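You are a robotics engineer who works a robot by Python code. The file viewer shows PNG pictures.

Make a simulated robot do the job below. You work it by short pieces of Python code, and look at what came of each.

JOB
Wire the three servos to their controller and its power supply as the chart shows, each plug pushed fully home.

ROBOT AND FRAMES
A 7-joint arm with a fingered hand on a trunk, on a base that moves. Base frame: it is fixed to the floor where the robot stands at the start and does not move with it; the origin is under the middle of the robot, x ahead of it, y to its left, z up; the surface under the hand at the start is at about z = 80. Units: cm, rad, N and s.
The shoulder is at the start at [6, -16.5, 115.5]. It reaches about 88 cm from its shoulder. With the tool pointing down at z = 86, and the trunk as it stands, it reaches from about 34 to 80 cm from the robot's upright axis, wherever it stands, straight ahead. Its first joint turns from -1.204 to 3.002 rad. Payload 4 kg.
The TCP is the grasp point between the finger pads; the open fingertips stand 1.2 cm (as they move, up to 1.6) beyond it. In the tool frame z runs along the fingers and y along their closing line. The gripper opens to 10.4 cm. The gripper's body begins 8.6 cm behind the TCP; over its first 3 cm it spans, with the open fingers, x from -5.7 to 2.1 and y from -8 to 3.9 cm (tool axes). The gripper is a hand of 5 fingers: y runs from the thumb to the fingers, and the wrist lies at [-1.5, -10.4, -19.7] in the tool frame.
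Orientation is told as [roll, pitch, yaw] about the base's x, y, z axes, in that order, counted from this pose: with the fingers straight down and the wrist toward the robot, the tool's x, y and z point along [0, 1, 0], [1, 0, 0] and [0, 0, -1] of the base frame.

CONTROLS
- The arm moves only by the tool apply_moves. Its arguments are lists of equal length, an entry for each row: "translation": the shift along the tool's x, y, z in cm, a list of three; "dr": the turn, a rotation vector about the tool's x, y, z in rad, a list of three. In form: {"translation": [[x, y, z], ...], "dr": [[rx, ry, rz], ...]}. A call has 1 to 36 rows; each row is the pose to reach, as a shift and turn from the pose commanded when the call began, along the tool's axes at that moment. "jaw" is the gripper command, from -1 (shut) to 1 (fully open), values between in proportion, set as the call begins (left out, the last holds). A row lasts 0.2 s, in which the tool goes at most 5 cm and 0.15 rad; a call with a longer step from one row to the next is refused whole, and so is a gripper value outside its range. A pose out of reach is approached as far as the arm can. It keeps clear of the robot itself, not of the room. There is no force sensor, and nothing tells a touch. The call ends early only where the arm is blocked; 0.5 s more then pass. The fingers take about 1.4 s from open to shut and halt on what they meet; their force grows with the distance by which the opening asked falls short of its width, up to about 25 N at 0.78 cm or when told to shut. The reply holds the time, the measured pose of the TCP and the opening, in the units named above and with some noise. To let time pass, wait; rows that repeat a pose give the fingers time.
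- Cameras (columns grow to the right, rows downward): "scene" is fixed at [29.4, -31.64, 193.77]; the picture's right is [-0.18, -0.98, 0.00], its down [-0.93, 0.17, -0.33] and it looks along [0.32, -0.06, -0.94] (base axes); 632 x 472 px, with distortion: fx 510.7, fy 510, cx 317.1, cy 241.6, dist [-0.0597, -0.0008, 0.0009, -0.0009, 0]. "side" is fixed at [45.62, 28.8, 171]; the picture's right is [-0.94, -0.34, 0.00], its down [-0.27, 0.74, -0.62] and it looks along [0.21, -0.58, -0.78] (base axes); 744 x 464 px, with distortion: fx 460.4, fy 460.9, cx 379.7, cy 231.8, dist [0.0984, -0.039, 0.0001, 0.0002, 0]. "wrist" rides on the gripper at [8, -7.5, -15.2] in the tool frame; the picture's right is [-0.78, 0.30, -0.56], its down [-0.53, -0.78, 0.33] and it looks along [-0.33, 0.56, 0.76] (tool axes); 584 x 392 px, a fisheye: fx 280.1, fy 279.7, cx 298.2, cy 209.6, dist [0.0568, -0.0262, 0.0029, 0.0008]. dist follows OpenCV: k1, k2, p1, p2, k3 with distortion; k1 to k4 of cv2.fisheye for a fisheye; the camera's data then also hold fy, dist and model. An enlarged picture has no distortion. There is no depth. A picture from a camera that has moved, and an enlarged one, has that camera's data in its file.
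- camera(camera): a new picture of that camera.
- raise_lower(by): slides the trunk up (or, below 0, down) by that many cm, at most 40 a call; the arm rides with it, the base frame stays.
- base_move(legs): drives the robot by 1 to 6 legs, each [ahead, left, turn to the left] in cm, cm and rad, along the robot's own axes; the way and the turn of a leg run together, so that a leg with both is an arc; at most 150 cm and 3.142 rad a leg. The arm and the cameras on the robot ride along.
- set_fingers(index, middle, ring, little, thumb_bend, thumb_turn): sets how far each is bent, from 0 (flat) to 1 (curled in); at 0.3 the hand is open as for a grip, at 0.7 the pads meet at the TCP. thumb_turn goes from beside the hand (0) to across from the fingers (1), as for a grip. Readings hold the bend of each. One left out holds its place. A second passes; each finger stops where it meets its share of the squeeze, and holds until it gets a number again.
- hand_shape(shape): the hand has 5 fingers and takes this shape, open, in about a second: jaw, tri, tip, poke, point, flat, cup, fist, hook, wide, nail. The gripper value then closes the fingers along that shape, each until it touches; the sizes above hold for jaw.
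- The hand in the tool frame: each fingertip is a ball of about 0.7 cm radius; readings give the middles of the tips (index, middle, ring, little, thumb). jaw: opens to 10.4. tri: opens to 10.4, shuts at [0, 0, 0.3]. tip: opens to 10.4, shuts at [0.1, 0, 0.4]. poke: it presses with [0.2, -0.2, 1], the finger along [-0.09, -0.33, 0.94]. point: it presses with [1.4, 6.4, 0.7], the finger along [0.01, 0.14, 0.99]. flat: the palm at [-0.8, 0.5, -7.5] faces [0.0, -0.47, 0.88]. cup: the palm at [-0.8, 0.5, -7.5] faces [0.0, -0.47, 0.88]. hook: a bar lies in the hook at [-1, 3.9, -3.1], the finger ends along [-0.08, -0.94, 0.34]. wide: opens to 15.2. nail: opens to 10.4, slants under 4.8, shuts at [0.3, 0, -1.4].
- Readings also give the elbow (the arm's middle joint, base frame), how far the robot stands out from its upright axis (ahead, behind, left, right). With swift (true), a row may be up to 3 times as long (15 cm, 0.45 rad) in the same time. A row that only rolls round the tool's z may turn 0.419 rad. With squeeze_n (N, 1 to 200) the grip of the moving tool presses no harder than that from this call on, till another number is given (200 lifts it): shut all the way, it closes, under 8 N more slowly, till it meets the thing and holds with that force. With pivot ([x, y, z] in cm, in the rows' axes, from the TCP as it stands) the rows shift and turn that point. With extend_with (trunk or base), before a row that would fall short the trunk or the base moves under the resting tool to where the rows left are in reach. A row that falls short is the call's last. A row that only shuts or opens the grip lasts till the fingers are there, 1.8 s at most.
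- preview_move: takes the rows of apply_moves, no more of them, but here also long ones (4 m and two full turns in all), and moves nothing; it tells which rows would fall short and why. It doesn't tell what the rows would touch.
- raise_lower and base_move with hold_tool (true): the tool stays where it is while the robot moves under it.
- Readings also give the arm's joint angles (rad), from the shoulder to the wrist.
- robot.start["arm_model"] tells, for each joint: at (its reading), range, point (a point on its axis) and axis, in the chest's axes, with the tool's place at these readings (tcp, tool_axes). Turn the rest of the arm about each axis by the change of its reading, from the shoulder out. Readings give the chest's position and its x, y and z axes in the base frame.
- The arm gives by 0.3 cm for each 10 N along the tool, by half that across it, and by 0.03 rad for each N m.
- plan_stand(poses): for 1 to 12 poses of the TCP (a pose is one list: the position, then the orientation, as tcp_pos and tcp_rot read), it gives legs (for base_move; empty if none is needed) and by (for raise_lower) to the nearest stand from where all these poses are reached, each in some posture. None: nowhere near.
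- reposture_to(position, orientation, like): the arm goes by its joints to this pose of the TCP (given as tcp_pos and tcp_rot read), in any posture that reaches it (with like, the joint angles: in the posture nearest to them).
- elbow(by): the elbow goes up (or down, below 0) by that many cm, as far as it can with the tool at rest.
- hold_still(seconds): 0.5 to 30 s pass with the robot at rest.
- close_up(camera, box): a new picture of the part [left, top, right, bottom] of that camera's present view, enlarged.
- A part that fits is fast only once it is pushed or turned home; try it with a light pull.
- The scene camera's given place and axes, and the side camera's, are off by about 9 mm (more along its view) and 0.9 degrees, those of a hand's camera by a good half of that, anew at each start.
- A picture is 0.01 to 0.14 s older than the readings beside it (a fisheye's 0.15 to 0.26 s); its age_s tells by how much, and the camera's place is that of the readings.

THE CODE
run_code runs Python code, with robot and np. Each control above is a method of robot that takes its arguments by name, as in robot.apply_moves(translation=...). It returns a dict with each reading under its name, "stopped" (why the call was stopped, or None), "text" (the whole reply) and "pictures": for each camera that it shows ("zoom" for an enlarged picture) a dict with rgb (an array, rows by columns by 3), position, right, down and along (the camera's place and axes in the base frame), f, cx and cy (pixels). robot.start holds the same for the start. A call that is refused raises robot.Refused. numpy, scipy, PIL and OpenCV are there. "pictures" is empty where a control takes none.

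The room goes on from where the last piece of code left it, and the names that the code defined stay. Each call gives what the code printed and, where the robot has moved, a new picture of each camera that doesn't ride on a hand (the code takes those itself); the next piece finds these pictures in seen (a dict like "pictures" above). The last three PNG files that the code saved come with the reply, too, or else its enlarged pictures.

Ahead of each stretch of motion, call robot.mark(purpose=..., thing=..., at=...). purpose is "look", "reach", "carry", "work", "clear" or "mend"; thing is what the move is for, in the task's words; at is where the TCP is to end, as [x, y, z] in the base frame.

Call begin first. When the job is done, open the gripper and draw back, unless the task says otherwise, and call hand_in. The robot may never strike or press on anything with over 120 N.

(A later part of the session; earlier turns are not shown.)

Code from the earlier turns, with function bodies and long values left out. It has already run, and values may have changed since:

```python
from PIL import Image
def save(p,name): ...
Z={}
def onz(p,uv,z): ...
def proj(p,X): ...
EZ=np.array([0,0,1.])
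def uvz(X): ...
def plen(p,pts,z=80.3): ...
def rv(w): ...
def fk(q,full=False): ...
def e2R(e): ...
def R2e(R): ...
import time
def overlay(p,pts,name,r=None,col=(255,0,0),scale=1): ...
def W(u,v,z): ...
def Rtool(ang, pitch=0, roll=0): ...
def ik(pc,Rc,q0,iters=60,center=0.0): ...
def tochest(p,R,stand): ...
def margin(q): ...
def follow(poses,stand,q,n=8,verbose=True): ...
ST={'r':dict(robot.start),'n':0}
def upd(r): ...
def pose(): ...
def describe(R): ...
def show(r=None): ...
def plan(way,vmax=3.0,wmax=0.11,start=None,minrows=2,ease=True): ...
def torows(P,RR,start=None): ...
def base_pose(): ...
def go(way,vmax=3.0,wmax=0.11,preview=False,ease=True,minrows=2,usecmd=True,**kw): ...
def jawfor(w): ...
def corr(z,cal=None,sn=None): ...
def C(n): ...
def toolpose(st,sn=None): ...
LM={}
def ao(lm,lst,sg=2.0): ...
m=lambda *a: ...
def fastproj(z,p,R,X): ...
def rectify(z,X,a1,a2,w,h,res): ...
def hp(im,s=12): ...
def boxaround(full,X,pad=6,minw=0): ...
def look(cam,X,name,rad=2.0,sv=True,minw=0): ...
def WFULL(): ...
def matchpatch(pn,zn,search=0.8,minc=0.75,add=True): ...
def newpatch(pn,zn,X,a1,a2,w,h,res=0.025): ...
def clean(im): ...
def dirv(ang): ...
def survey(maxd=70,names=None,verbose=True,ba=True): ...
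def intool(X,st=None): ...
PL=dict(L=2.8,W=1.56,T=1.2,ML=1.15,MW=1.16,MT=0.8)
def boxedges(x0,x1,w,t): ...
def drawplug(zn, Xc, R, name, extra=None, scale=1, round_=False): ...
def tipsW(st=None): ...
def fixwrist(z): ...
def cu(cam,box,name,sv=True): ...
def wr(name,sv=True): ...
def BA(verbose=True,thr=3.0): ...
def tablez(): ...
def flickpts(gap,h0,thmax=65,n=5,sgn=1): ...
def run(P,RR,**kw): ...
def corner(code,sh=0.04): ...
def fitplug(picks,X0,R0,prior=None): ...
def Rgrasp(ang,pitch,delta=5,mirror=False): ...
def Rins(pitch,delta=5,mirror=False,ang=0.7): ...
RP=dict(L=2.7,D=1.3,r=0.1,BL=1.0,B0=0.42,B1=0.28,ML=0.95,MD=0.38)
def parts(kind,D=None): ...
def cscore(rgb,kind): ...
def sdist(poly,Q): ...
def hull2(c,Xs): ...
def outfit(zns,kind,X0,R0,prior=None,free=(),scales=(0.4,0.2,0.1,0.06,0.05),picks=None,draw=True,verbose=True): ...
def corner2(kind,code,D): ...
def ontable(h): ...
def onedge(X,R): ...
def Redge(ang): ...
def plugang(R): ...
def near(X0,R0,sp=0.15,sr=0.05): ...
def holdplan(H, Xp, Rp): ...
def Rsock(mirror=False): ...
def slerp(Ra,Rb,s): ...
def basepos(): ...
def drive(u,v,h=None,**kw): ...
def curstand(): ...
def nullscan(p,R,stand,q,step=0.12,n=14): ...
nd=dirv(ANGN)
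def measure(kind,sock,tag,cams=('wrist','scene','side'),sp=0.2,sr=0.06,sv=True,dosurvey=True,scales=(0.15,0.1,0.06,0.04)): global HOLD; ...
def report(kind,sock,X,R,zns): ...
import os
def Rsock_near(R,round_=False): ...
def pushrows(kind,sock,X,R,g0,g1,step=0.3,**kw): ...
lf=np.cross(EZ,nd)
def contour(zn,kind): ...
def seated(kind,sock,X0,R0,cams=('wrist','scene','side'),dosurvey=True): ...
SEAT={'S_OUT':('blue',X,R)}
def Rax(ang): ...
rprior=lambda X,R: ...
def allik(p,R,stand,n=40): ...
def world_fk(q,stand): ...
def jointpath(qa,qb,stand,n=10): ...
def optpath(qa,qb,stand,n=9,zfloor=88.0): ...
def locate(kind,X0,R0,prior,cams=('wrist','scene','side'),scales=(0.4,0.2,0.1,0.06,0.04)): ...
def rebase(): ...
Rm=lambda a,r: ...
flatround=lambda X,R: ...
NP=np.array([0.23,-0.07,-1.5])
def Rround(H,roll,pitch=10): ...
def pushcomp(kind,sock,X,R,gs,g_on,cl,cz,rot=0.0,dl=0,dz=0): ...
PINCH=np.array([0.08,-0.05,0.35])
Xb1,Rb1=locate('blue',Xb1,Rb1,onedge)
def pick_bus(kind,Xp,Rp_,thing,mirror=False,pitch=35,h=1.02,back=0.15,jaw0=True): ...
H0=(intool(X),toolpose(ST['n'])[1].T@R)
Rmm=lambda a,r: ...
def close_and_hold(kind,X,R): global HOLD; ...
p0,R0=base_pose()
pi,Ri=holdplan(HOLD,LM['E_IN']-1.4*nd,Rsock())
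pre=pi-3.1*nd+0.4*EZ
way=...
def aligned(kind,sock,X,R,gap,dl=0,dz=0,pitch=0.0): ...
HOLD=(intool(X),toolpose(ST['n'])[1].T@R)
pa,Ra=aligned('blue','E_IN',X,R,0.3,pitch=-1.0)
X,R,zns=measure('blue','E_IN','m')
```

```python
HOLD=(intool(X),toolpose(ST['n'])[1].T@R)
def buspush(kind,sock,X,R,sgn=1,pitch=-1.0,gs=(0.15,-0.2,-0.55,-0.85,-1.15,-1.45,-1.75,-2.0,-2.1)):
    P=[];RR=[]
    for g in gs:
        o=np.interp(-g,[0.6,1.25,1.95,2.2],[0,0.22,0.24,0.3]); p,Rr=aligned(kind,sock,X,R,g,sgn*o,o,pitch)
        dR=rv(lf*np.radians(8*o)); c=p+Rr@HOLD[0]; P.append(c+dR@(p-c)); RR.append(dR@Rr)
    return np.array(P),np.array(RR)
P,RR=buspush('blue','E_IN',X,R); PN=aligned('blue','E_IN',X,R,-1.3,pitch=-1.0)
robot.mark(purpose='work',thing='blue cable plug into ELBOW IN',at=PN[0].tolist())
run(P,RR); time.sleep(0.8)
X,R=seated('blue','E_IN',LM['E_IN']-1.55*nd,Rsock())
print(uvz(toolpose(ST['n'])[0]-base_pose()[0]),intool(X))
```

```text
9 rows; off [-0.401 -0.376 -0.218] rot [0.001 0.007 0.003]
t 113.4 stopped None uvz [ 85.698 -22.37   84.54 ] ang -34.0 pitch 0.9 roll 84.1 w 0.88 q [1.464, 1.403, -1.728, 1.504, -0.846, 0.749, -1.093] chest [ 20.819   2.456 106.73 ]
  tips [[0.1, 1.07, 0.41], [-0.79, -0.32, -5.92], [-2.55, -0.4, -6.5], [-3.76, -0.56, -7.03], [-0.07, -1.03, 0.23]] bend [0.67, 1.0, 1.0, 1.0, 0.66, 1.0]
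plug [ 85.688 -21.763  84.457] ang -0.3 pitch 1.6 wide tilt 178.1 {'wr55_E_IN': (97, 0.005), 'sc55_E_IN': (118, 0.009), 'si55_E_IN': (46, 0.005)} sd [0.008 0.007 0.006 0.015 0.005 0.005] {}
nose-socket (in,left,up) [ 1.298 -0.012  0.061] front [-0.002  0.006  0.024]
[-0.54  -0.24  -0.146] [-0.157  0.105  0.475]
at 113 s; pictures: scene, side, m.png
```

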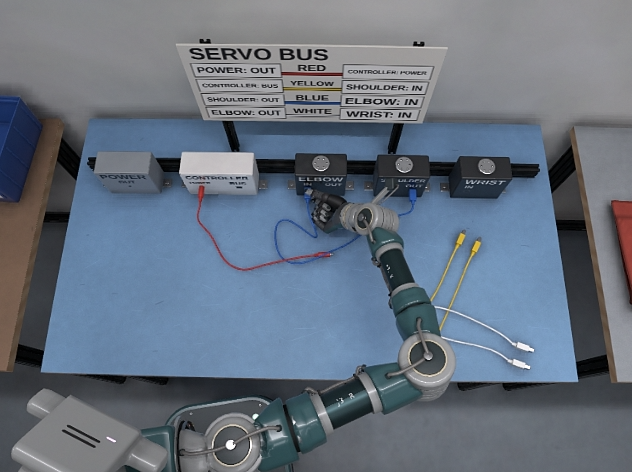

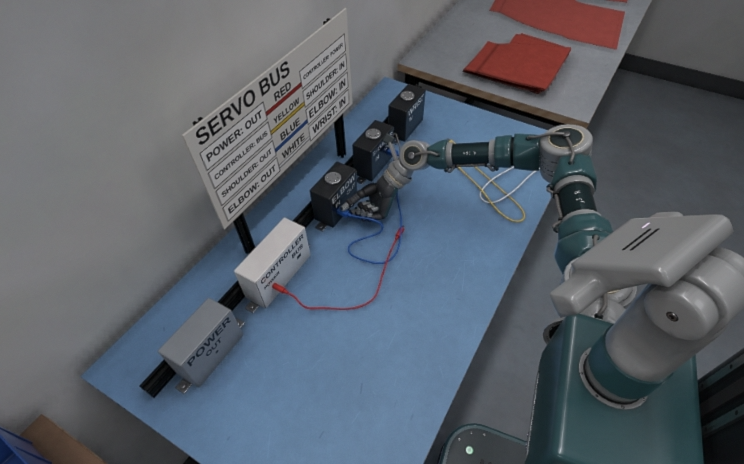

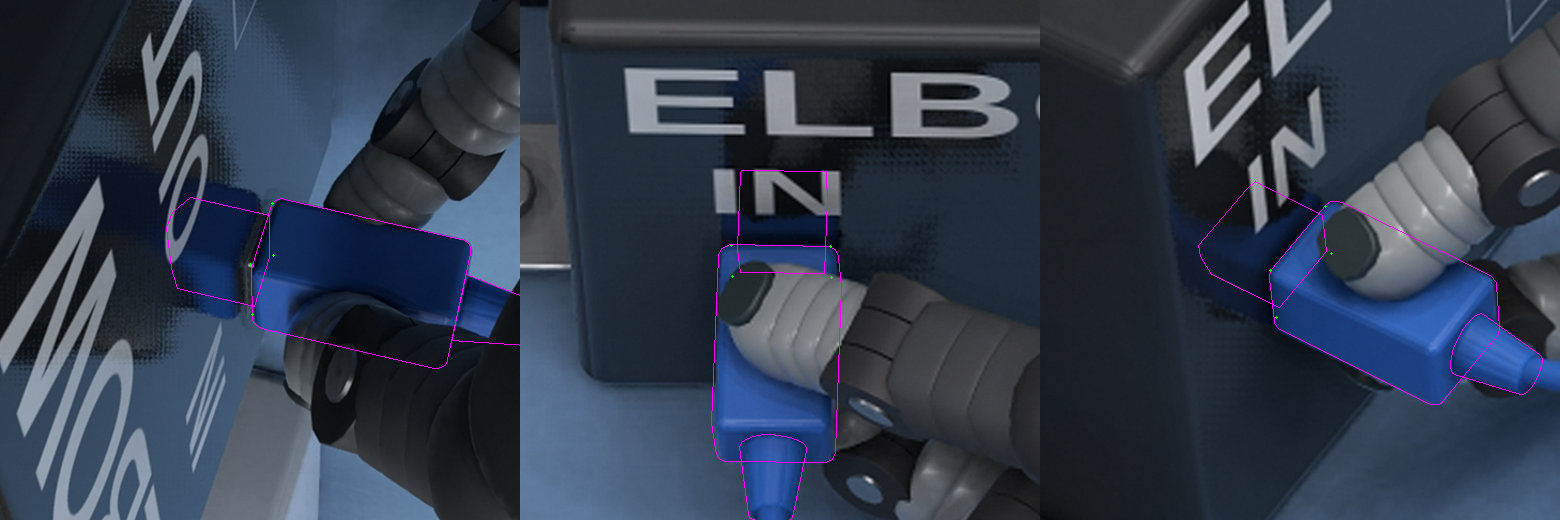

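```python
def seat_and_pull(kind,sock,X,R,PN,extra=0.15,pull=0.25,cams=('wrist','scene','side'),thing=None):
    p0,R0=base_pose(); pn_=PN[0]+0.08*nd+0.04*EZ
    robot.mark(purpose='work',thing=(thing or kind+' cable plug')+' (press home, light pull to check it)',at=(pn_-pull*nd).tolist())
    P=[p0+extra*nd+0.05*EZ,p0+extra*nd+0.05*EZ,(p0+pn_)/2,pn_,pn_-pull*nd]; Rn=slerp(R0,PN[1],0.5)
    run(np.array(P),np.array([R0,R0,slerp(R0,Rn,0.5),Rn,Rn])); time.sleep(0.8)
    X,R=seated(kind,sock,X,R,cams=cams); print('give',uvz(toolpose(ST['n'])[0]-base_pose()[0]),intool(X)); return X,R
X,R=seat_and_pull('blue','E_IN',X,R,PN)
look('scene',W(71,-22,80),'s_c',10); look('side',W(69,-24,80),'d_c',8); save({'rgb':np.array(Image.open('m.png'))},'m.png')
```

```text
5 rows; off [0.235 0.148 0.056] rot [-0.001 -0.004  0.001]
t 114.8 stopped None uvz [ 85.365 -22.13   84.56 ] ang -34.2 pitch 2.3 roll 84.6 w 0.86 q [1.449, 1.428, -1.721, 1.536, -0.84, 0.71, -1.121] chest [ 21.139   2.488 106.63 ]
  tips [[0.09, 0.97, 0.32], [-0.79, -0.32, -5.92], [-2.55, -0.4, -6.5], [-3.76, -0.56, -7.03], [0.23, -1.09, 0.15]] bend [0.67, 1.0, 1.0, 1.0, 0.66, 1.0]
plug [ 85.721 -21.768  84.539] ang 0.4 pitch -0.5 wide tilt 178.8 {'wr56_E_IN': (90, 0.005), 'sc56_E_IN': (116, 0.007), 'si56_E_IN': (48, 0.012)} sd [0.009 0.009 0.006 0.016 0.005 0.006] {}
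nose-socket (in,left,up) [1.332 0.013 0.041] front [0.032 0.016 0.053]
give [0.271 0.138 0.062] [ 0.055 -0.011  0.488]
at 115 s; pictures: scene, side, s_c.png, d_c.png, m.png
```

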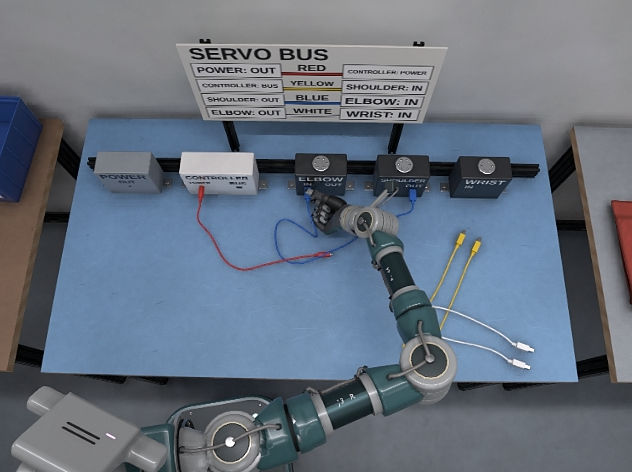

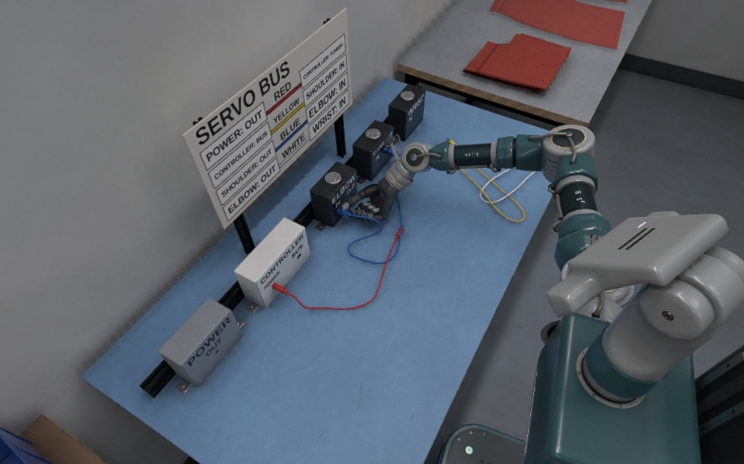

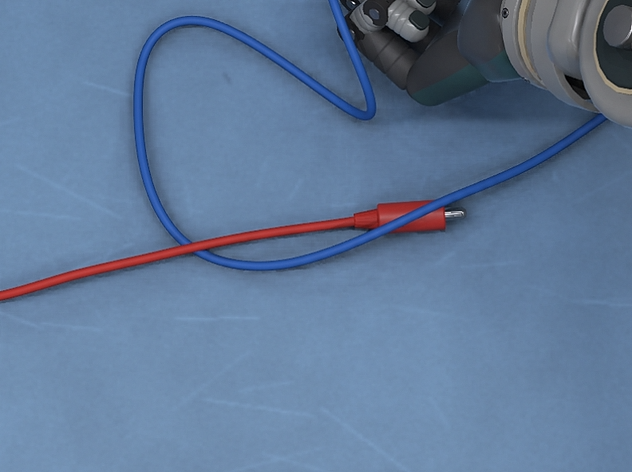

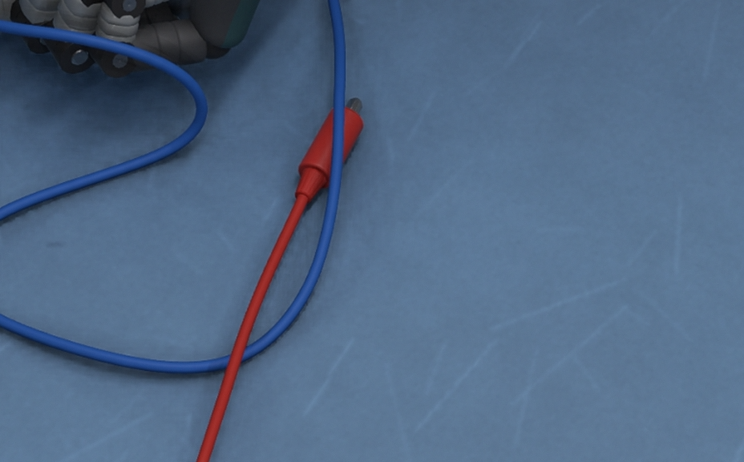

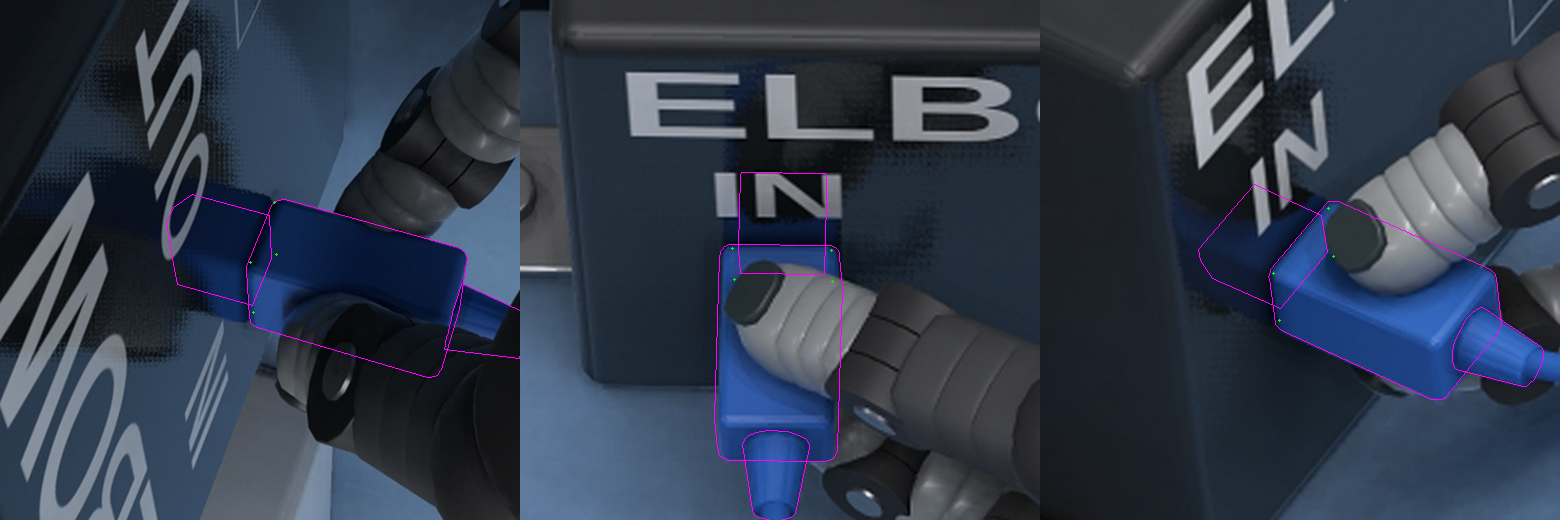

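```python
SEAT['E_IN']=('blue',X,R)
a=onz(C('s_c'),(411,216),80.63)
Xr1,Rr1=locate('red',a,Rax(-87),flatround,cams=('scene','side'),scales=(0.3,0.2,0.1,0.06,0.04))
def trace(zs,zd,pts,kind='blue'):
    # 3D points of a cable: scene pixel -> height at which the side view shows the same colour
    mk=cscore(Z[zd]['rgb'],kind); out=[]
    for q in pts:
        hs=np.arange(80.1,86,0.05); Xs=np.array([onz(C(zs),q,h) for h in hs]); uv=proj(C(zd),Xs).round().astype(int)
        ok=np.array([0<=v<mk.shape[0] and 0<=u<mk.shape[1] and mk[v,u] for u,v in uv]); i=np.where(ok)[0]
        if len(i): i=i[:np.argmax(np.diff(np.r_[i,999])>1)+1]; out.append(uvz(Xs[int(i.mean())]))
        else: out.append(uvz(Xs[0])*[1,1,0])
    return np.array(out)
print(trace('s_c','d_c',[(265,266),(320,256),(365,238),(412,216),(460,196),(495,182),(540,158),(580,133),(367,115),(320,88),(345,30)]))
ang=plugang(Rr1); ax=dirv(ang); far=dirv(ang+90); Rg=Rgrasp(ang,4,0)
def nailpose(c,Rg): return c-Rg@NP
c0=Xr1+3.7*ax+5.2*far; c0[2]=80.95
p0,R0=base_pose(); pab=nailpose(c0+7*EZ,Rg)
way=[(p0-R0[:,2]*3.2-1.2*nd+0.6*EZ,R0),(W(77.5,-27,91),slerp(R0,Rg,0.35)),(pab,Rg)]
follow([(str(i),a,b) for i,(a,b) in enumerate(way+[(nailpose(c0,Rg),Rg),(nailpose(Xr1,Rg),Rg)])],curstand(),np.array(ST['r']['joint angles']))
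go(way+[(nailpose(c0,Rg),Rg),(nailpose(Xr1,Rg),Rg)],preview=True,wmax=0.13)
```

```text
plug [ 71.768 -25.971  80.65 ] ang -84.4 pitch 0.1 wide tilt 0.0 {'sc56_loc': (213, 0.008), 'si56_loc': (157, 0.006)} sd [0.009 0.017 0.028 0.009 0.01  0.004] {}
[[ 69.193 -19.959  81.45 ]
 [ 69.856 -22.207  80.9  ]
 [ 70.58  -24.065  81.25 ]
 [ 71.528 -26.     81.45 ]
 [ 72.593 -27.994  81.05 ]
 [ 73.37  -29.466  80.7  ]
 [ 74.56  -31.363  80.5  ]
 [ 75.872 -33.079   0.   ]
 [ 76.035 -24.001  81.25 ]
 [ 77.524 -21.947  80.4  ]
 [ 78.399 -23.042  84.95 ]]
0        [ 0.75  1.52 -1.    1.58 -0.86  0.78 -1.14] err 0.00 worst 0.00 margin 0.93 j4 elbow z 105
1        [ 0.97  1.5  -0.82  1.74 -1.39  1.44 -0.24] err 0.00 worst 0.00 margin 0.57 j6 elbow z 106
2        [ 1.83  0.88 -2.11  1.07 -1.18  2.01  0.24] err 0.42 worst 0.42 margin 0.00 j6 elbow z 112
3        [ 1.64  0.88 -2.    1.03 -1.26  1.93  0.23] err 0.00 worst 0.00 margin 0.08 j6 elbow z 108
4        [ 1.67  1.01 -1.97  1.38 -1.24  1.88  0.46] err 0.00 worst 0.00 margin 0.12 j6 elbow z 108
22 rows; every row is in reach
fingertips at the last pose, as now bent (base frame): [[64.3, -39.3, 78.8], [65.7, -38.1, 85.0], [66.0, -36.4, 85.5], [66.3, -35.1, 85.9], [66.4, -39.6, 79.0]]
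at 115 s; pictures: scene, side, fit.png
```

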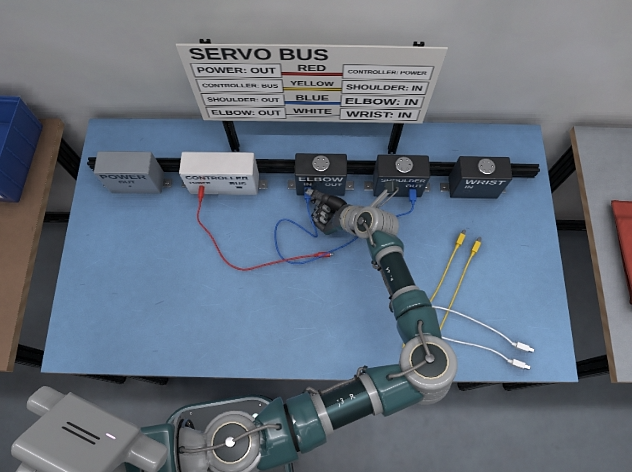

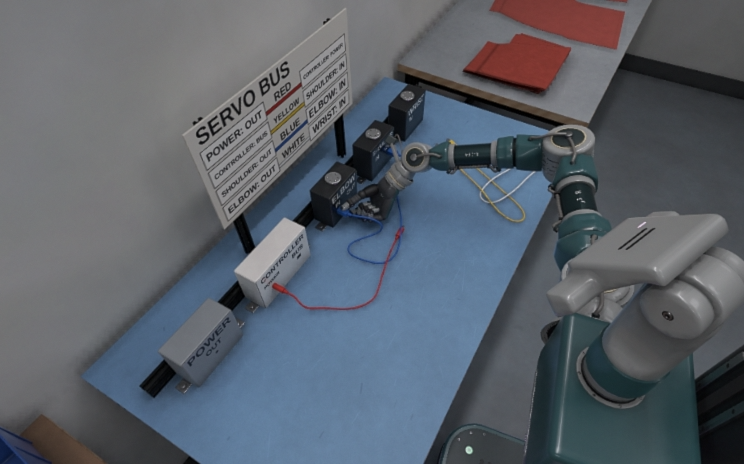

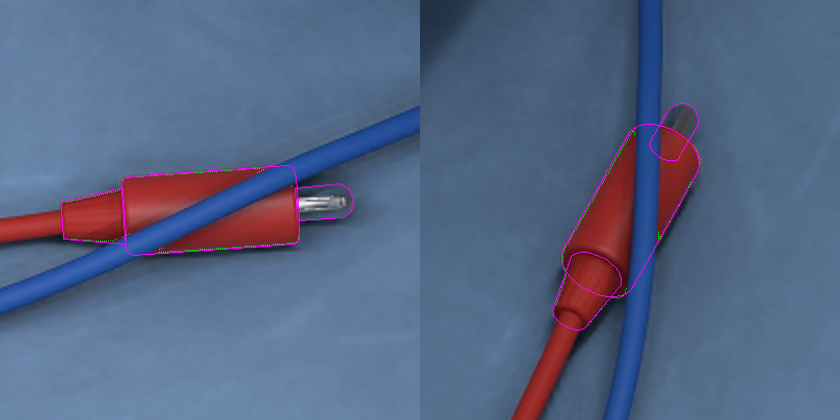

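```python
import inspect, time, os
from PIL import Image
for c in ['scene','side','wrist']:
    r=robot.camera(camera=c)
    im=r['pictures'][c]['rgb']
    Image.fromarray(np.asarray(im).astype('uint8')).resize((im.shape[1]*2,im.shape[0]*2),Image.LANCZOS).save(c+'.png')
print({k:v for k,v in r.items() if k not in('pictures','text')})
```

```text
{'stopped': None, 'taken': ''}
at 115 s; pictures: scene.png, side.png, wrist.png
```

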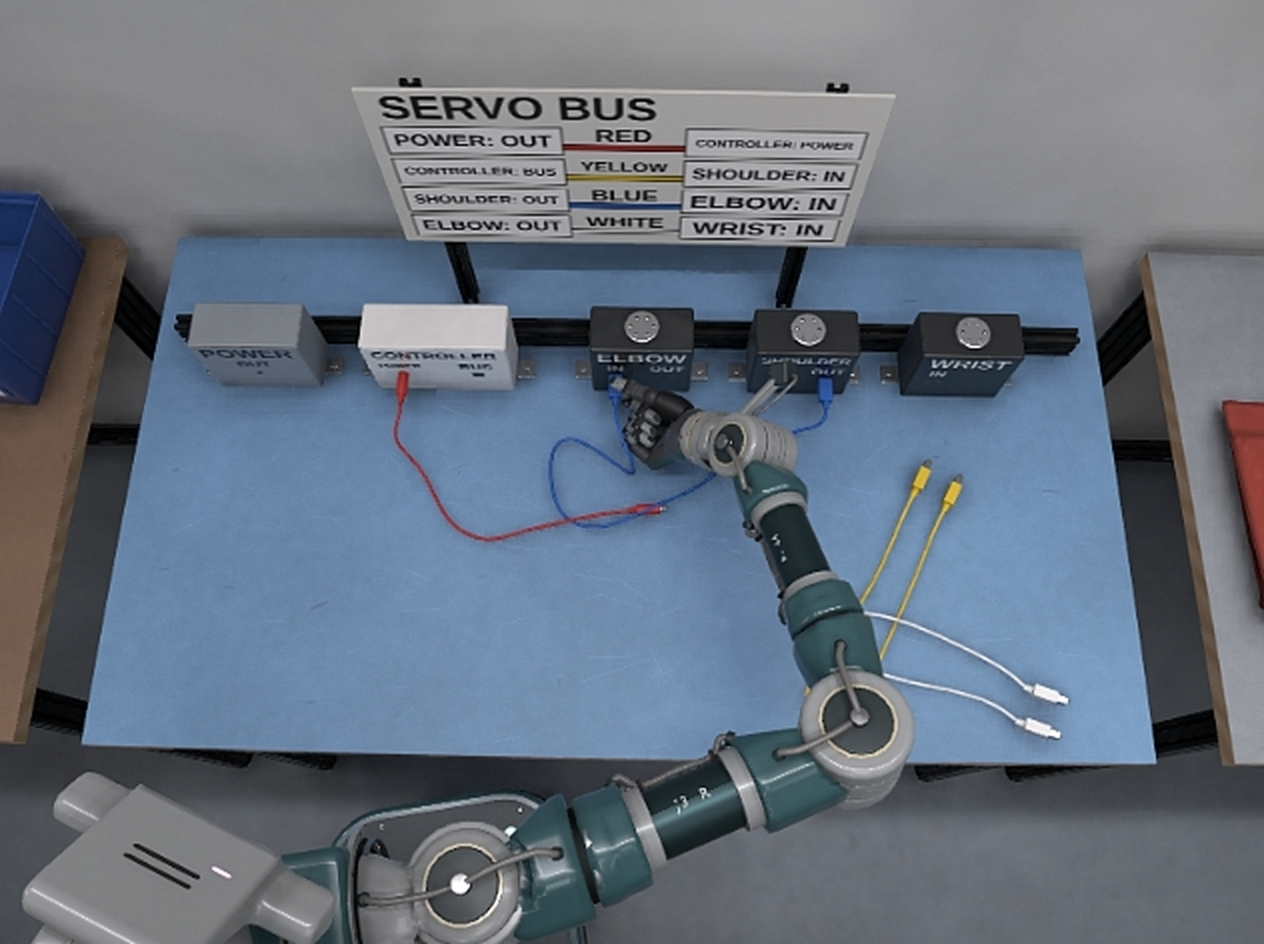

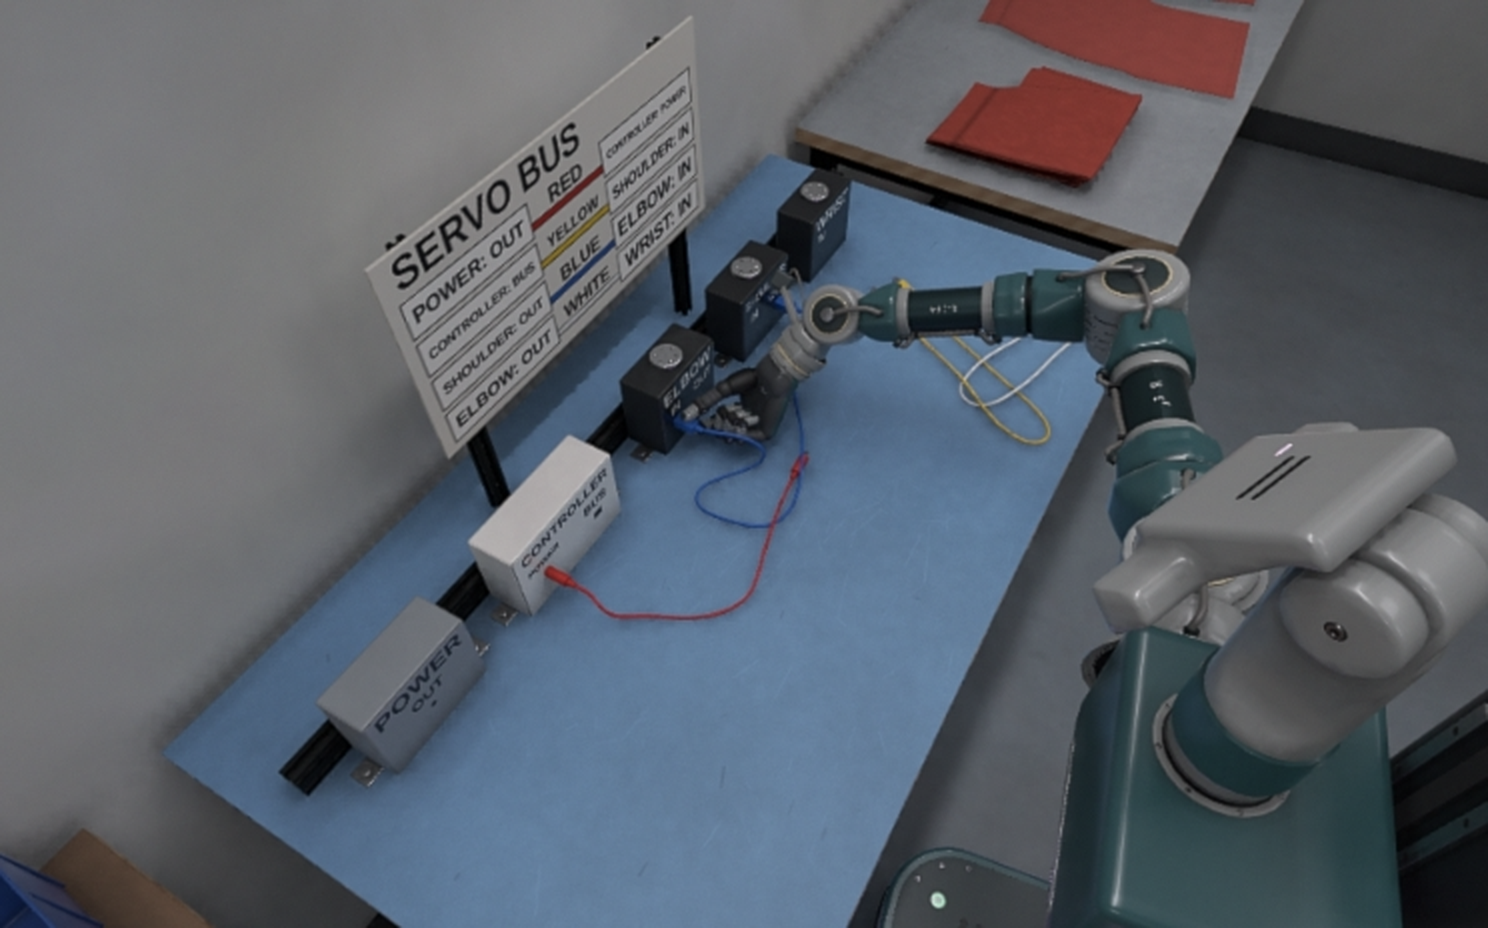

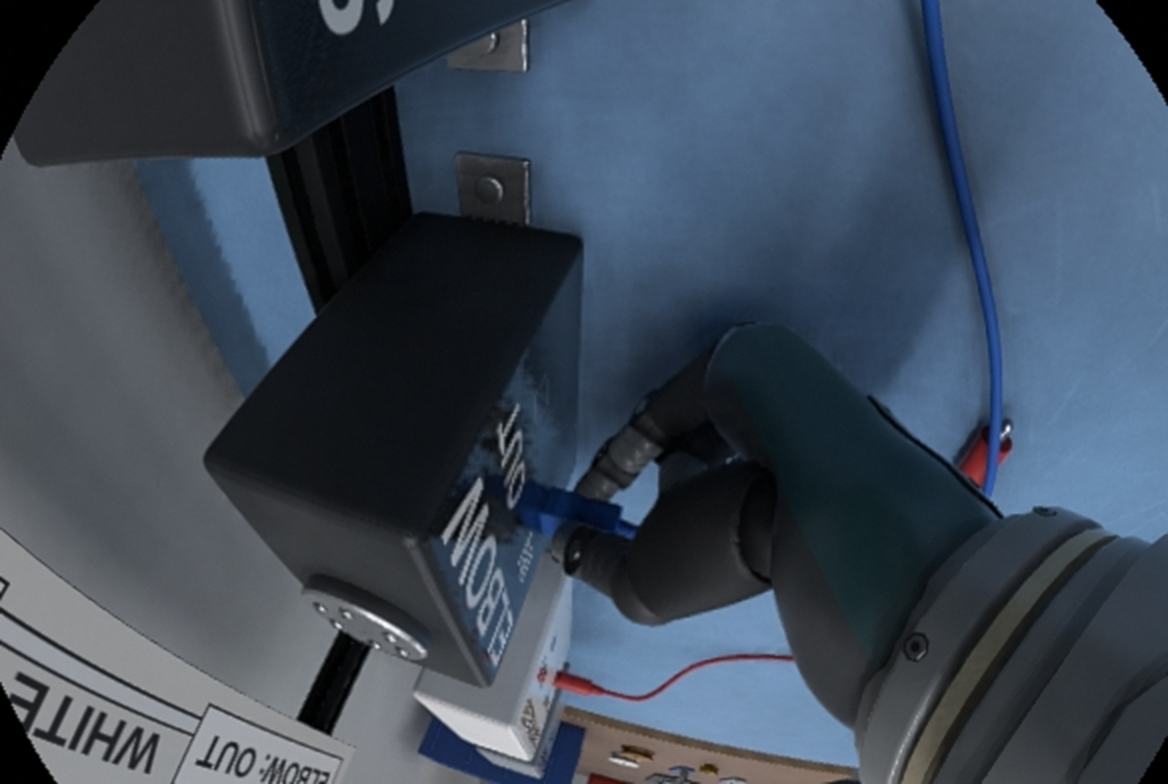

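```python
np.set_printoptions(precision=3,suppress=True)
print('Xr1',uvz(Xr1),ang,uvz(ax),uvz(far)); print('c0',uvz(c0),'pab',uvz(pab)); print('NP',NP,'PINCH',PINCH)
p0,R0=base_pose(); print('p0',uvz(p0)); print(np.array([uvz(R0[:,i]) for i in range(3)]))
for p,R in way: print(uvz(p), np.array([uvz(R[:,i]) for i in range(3)]).round(2).tolist())
print(np.array([uvz(Rg[:,i]) for i in range(3)]))
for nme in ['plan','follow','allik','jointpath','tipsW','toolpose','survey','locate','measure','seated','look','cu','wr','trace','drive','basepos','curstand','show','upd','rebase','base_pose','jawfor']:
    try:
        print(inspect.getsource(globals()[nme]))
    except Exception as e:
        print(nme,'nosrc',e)
```

```text
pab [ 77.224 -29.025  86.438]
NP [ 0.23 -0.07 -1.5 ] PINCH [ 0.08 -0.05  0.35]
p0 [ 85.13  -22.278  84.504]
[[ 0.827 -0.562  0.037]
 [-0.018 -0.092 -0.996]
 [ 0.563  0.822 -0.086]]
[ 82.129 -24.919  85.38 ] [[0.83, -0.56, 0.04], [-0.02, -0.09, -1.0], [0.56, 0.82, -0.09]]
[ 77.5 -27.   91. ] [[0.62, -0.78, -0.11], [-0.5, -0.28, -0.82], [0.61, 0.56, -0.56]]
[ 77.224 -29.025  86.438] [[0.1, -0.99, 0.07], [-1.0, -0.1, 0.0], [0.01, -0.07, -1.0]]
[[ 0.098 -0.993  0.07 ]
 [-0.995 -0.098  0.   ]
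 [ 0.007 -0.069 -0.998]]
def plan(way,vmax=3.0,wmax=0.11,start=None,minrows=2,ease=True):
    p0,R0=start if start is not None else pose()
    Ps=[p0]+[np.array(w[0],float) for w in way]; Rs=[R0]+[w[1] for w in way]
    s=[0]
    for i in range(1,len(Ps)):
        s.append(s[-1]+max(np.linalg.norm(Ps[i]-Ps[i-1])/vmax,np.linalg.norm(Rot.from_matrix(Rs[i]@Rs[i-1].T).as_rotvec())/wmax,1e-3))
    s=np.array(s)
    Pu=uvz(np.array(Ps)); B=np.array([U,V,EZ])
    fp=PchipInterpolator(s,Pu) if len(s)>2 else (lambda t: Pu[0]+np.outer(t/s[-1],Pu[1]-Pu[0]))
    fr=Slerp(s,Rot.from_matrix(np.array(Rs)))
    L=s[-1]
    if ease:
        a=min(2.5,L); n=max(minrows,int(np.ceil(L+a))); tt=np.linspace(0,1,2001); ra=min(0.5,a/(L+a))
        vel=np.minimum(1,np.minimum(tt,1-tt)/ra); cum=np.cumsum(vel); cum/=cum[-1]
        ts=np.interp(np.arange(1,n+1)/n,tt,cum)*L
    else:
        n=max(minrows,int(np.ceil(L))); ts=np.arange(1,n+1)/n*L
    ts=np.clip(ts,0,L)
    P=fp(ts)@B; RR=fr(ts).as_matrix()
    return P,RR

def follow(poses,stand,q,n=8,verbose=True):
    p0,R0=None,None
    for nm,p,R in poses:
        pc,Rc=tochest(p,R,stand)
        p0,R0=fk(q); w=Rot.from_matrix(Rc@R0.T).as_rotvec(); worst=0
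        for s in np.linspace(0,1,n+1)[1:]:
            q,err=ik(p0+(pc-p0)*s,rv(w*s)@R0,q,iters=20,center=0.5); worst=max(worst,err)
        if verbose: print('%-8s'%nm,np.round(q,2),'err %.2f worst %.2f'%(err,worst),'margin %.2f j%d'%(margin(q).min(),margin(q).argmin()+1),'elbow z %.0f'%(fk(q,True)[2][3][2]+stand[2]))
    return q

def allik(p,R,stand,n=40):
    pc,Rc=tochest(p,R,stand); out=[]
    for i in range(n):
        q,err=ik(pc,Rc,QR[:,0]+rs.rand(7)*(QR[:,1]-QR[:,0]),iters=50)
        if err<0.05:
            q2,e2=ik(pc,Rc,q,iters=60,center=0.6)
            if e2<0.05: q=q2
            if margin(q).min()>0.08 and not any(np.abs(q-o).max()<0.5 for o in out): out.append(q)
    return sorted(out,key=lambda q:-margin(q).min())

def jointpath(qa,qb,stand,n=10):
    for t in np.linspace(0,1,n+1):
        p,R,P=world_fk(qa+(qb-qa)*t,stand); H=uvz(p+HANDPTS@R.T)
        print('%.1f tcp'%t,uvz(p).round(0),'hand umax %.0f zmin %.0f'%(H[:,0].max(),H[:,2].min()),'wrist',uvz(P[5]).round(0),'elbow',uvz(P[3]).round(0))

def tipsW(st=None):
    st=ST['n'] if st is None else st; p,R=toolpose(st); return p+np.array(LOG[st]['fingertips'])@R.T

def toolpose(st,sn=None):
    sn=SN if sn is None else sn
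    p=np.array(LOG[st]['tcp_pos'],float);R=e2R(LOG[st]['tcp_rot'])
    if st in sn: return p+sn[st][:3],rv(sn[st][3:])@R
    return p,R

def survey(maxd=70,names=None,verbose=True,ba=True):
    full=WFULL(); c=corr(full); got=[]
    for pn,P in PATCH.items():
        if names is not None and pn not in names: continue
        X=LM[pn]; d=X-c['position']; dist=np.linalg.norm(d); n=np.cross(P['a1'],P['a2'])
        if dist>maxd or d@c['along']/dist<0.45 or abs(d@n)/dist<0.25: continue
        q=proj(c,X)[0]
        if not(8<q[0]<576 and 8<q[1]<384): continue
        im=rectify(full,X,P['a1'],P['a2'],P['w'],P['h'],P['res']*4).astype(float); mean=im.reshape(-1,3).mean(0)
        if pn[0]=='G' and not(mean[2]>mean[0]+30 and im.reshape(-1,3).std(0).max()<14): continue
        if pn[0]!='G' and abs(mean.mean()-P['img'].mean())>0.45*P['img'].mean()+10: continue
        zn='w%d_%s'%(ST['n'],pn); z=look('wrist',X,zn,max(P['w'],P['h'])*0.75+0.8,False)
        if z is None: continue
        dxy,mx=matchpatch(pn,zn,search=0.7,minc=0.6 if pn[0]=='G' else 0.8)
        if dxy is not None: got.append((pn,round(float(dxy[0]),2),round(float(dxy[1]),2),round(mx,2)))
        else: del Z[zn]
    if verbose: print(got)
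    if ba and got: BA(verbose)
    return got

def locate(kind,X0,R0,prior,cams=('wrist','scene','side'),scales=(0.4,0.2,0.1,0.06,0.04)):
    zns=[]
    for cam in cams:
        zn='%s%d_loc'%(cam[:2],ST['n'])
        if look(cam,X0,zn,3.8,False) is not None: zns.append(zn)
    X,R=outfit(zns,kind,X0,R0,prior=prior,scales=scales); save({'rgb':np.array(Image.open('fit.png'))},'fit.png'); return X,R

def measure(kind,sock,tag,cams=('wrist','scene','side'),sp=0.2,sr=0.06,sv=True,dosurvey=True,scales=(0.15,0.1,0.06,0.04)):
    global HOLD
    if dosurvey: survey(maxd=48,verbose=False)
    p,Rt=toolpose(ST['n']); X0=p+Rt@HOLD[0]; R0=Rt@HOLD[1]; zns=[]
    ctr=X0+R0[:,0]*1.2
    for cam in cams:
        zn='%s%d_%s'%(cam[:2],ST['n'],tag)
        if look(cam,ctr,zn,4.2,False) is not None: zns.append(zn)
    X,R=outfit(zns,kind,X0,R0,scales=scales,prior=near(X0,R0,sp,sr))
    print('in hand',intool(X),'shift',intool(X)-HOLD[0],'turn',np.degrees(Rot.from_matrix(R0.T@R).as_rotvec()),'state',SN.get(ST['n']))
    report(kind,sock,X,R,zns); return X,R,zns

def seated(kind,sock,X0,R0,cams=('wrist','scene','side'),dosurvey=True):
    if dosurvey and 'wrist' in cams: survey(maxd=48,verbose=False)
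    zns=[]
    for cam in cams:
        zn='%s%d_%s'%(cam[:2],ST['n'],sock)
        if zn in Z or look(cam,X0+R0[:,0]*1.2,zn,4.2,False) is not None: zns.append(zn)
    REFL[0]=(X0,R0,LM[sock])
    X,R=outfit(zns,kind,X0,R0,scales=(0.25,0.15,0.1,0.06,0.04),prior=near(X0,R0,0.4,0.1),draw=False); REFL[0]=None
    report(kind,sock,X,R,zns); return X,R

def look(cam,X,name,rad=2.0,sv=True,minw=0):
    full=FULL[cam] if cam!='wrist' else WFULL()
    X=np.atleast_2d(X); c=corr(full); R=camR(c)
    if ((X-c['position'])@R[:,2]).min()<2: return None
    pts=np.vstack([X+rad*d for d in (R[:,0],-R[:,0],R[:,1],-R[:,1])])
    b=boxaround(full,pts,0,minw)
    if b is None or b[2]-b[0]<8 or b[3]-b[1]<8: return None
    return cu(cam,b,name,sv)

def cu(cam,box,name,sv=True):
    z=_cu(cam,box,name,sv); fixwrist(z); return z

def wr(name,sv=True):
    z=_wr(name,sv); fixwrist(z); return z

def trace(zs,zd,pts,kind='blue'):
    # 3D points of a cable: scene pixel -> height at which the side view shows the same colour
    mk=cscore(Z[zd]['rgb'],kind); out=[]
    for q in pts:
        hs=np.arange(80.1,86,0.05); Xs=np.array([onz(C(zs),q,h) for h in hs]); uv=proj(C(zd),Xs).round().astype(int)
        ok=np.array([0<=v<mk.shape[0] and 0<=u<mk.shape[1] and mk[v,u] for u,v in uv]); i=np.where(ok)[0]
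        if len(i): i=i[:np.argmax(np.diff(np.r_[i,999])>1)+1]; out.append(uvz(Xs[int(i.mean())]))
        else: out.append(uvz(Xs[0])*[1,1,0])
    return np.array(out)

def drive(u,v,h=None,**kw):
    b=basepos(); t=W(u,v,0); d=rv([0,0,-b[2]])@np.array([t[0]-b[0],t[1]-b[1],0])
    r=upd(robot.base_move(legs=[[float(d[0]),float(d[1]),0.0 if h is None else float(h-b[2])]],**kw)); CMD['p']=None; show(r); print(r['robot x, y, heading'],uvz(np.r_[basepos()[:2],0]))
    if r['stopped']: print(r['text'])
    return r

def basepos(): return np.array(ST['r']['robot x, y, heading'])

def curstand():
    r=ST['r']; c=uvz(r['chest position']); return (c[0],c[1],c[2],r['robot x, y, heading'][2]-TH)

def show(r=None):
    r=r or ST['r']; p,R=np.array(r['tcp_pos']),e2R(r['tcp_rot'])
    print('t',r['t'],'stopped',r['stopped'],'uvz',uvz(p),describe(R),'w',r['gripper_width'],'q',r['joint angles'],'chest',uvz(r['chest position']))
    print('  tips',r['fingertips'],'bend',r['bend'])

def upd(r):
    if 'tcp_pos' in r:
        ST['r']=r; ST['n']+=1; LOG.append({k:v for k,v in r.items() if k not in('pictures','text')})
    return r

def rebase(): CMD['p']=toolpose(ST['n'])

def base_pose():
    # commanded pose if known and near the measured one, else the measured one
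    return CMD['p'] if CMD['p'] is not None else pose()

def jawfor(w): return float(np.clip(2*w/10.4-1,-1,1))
at 115 s; pictures: none, as the robot has not moved
```

```python
p0,R0=base_pose()
robot.mark(purpose='clear',thing='blue cable plug in ELBOW IN',at=way[0][0].tolist())
run(np.array([p0+0.2*nd]),np.array([R0]),jaw=jawfor(2.6))
c0=Xr1+3.7*ax+4.8*far; c0[2]=tablez()+0.95
pab=nailpose(c0,Rg)+4.0*EZ
way=[way[0],way[1],(pab,Rg)]
robot.mark(purpose='reach',thing='free plug of the red cable (blue strand lies over it)',at=pab.tolist())
go(way,vmax=2.6,wmax=0.13)
```

```text
1 rows; off [-0.093 -0.032  0.136] rot [-0.001 -0.002  0.005]
t 115.5 stopped None uvz [ 85.237 -22.308  84.64 ] ang -33.9 pitch 2.2 roll 84.6 w 1.17 q [1.449, 1.426, -1.721, 1.534, -0.84, 0.714, -1.121] chest [ 21.065   2.555 106.67 ]
  tips [[0.11, 1.32, 0.4], [-0.79, -0.32, -5.92], [-2.55, -0.4, -6.5], [-3.76, -0.56, -7.03], [0.28, -1.45, 0.29]] bend [0.65, 1.0, 1.0, 1.0, 0.65, 1.0]
18 rows; off [0.154 0.057 0.212] rot [-0.    -0.003  0.   ]
t 119.7 stopped None uvz [ 76.98  -29.007  83.65 ] ang -84.4 pitch 4.0 roll 0.2 w 2.62 q [1.721, 0.922, -1.951, 1.105, -1.274, 2.018, 0.278] chest [ 21.202   2.684 106.54 ]
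  tips [[-0.07, 2.08, 0.41], [-1.0, -0.37, -4.75], [-2.53, -0.6, -5.53], [-3.55, -0.83, -6.18], [0.0, -2.07, 0.36]] bend [0.59, 0.93, 0.95, 0.96, 0.59, 1.0]
at 120 s; pictures: scene, side
```

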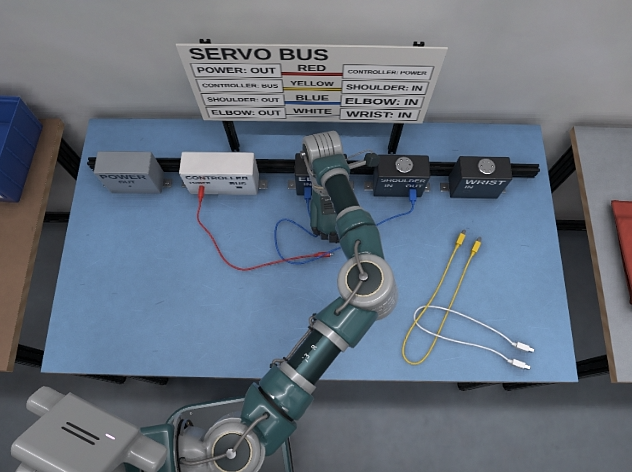

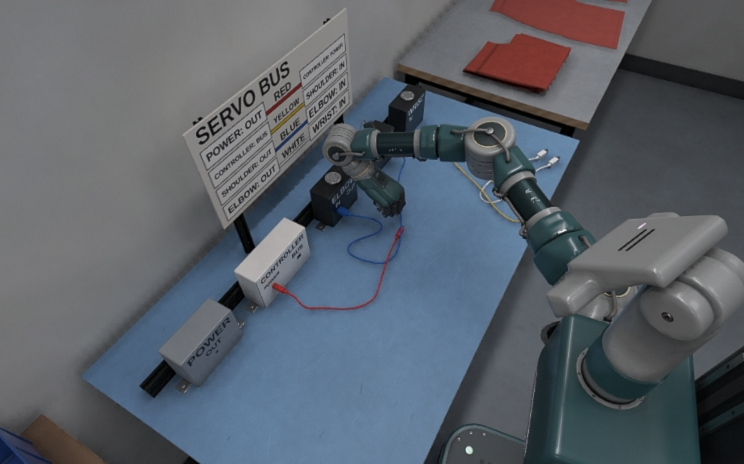

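```python
time.sleep(0.6)
survey(verbose=True)
wr('w_full')
look('scene',Xr1+1.5*ax,'s_r1',9)
look('side',Xr1+1.5*ax,'d_r1',9)
```

```text
[('G56_-30', 0.08, 0.21, 0.81), ('G56_-38', 0.16, 0.18, 0.86), ('G65_-47', 0.23, 0.09, 0.89), ('G65_-38', 0.17, 0.1, 0.89), ('G74_-47', 0.2, 0.01, 0.85), ('G74_-38', 0.16, 0.01, 0.66)]
obs 453 rms 0.25 wrist [ 0.094 -0.108 -1.562 -0.006  0.009  0.002] sd [0.022 0.027 0.041] state [-0.013  0.114 -0.117  0.    -0.002 -0.001] table z 80.00 outliers []
at 120 s; pictures: w_full.png, s_r1.png, d_r1.png
```

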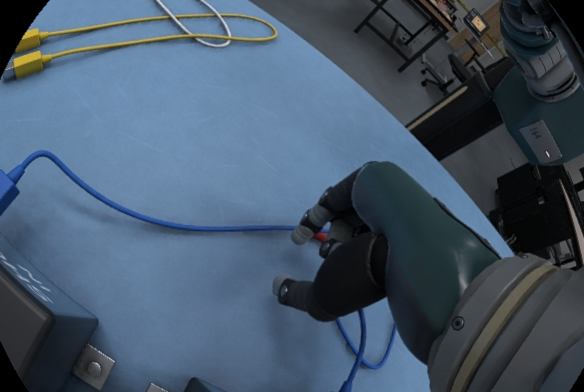

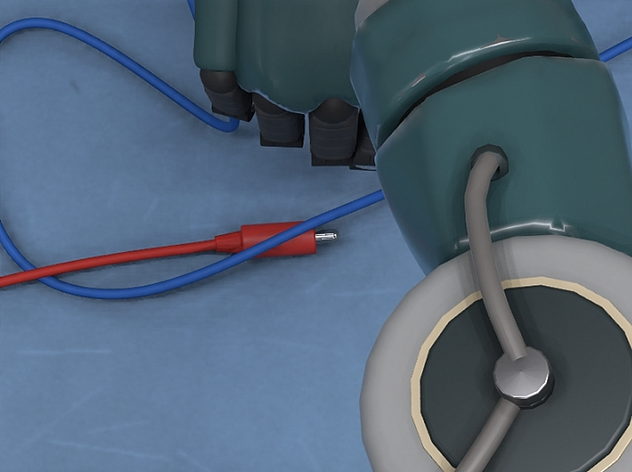

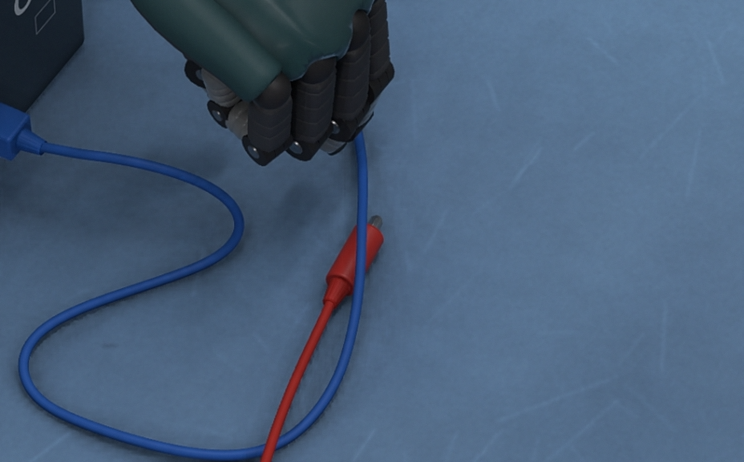

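```python
rebase()
robot.mark(purpose='work',thing='blue strand lying over the red plug (brush it aside)',at=nailpose(Xr1+3.7*ax-1.0*far,Rg).tolist())
r=upd(robot.hand_shape(shape='nail')); show(r)
def cpt(a,f,h):
    c=Xr1+a*ax+f*far; c[2]=tablez()+h; return nailpose(c,Rg)
p0,R0=base_pose()
# narrow while sinking a little, then down and sweep
P=[p0,p0,p0-0.15*EZ,p0-0.4*EZ]
P2,RR2=plan([(cpt(3.7,4.7,1.3),Rg),(cpt(3.7,4.0,0.85),Rg),(cpt(3.7,2.0,0.82),Rg),(cpt(3.7,-1.2,0.82),Rg)],vmax=1.0,start=(P[-1],R0))
P=np.vstack([P,P2]); RR=np.concatenate([[R0]*4,RR2])
print(uvz(P))
run(P,RR,jaw=jawfor(2.4))
time.sleep(0.6)
look('scene',Xr1+1.5*ax,'s_r1',9)
look('side',Xr1+1.5*ax,'d_r1',9)
wr('w_full')
```

```text
t 120.6 stopped None uvz [ 76.998 -28.993  83.63 ] ang -84.2 pitch 4.0 roll 0.2 w 10.37 q [1.721, 0.922, -1.951, 1.105, -1.276, 2.018, 0.276] chest [ 21.222   2.688 106.54 ]
  tips [[0.01, 5.73, 0.18], [-1.0, -0.37, -4.75], [-2.53, -0.6, -5.53], [-3.55, -0.83, -6.18], [-0.05, -5.91, 0.22]] bend [0.3, 0.93, 0.95, 0.96, 0.3, 0.97]
[[ 76.945 -28.897  83.533]
 [ 76.945 -28.897  83.533]
 [ 76.945 -28.897  83.383]
 [ 76.945 -28.897  83.133]
 [ 76.944 -28.903  82.869]
 [ 76.935 -28.926  82.132]
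 [ 76.894 -28.972  81.12 ]
 [ 76.808 -29.032  80.249]
 [ 76.521 -29.101  79.541]
 [ 75.552 -29.19   79.322]
 [ 74.548 -29.289  79.308]
 [ 73.552 -29.387  79.306]
 [ 72.566 -29.484  79.306]
 [ 71.634 -29.576  79.306]
 [ 71.049 -29.634  79.306]
 [ 70.855 -29.653  79.306]]
16 rows; off [-0.09  -0.196  0.024] rot [0.002 0.011 0.003]
t 125.9 stopped None uvz [ 70.765 -29.849  79.33 ] ang -84.1 pitch 4.0 roll -0.6 w 2.48 q [1.731, 1.08, -2.047, 1.389, -1.262, 1.89, 0.382] chest [ 21.147   2.653 106.94 ]
  tips [[0.19, 1.88, -1.37], [-1.0, -0.37, -4.75], [-2.53, -0.6, -5.53], [-3.55, -0.83, -6.18], [0.21, -2.0, -1.53]] bend [0.72, 0.93, 0.95, 0.96, 0.5, 1.0]
at 126 s; pictures: scene, side, s_r1.png, d_r1.png, w_full.png
```

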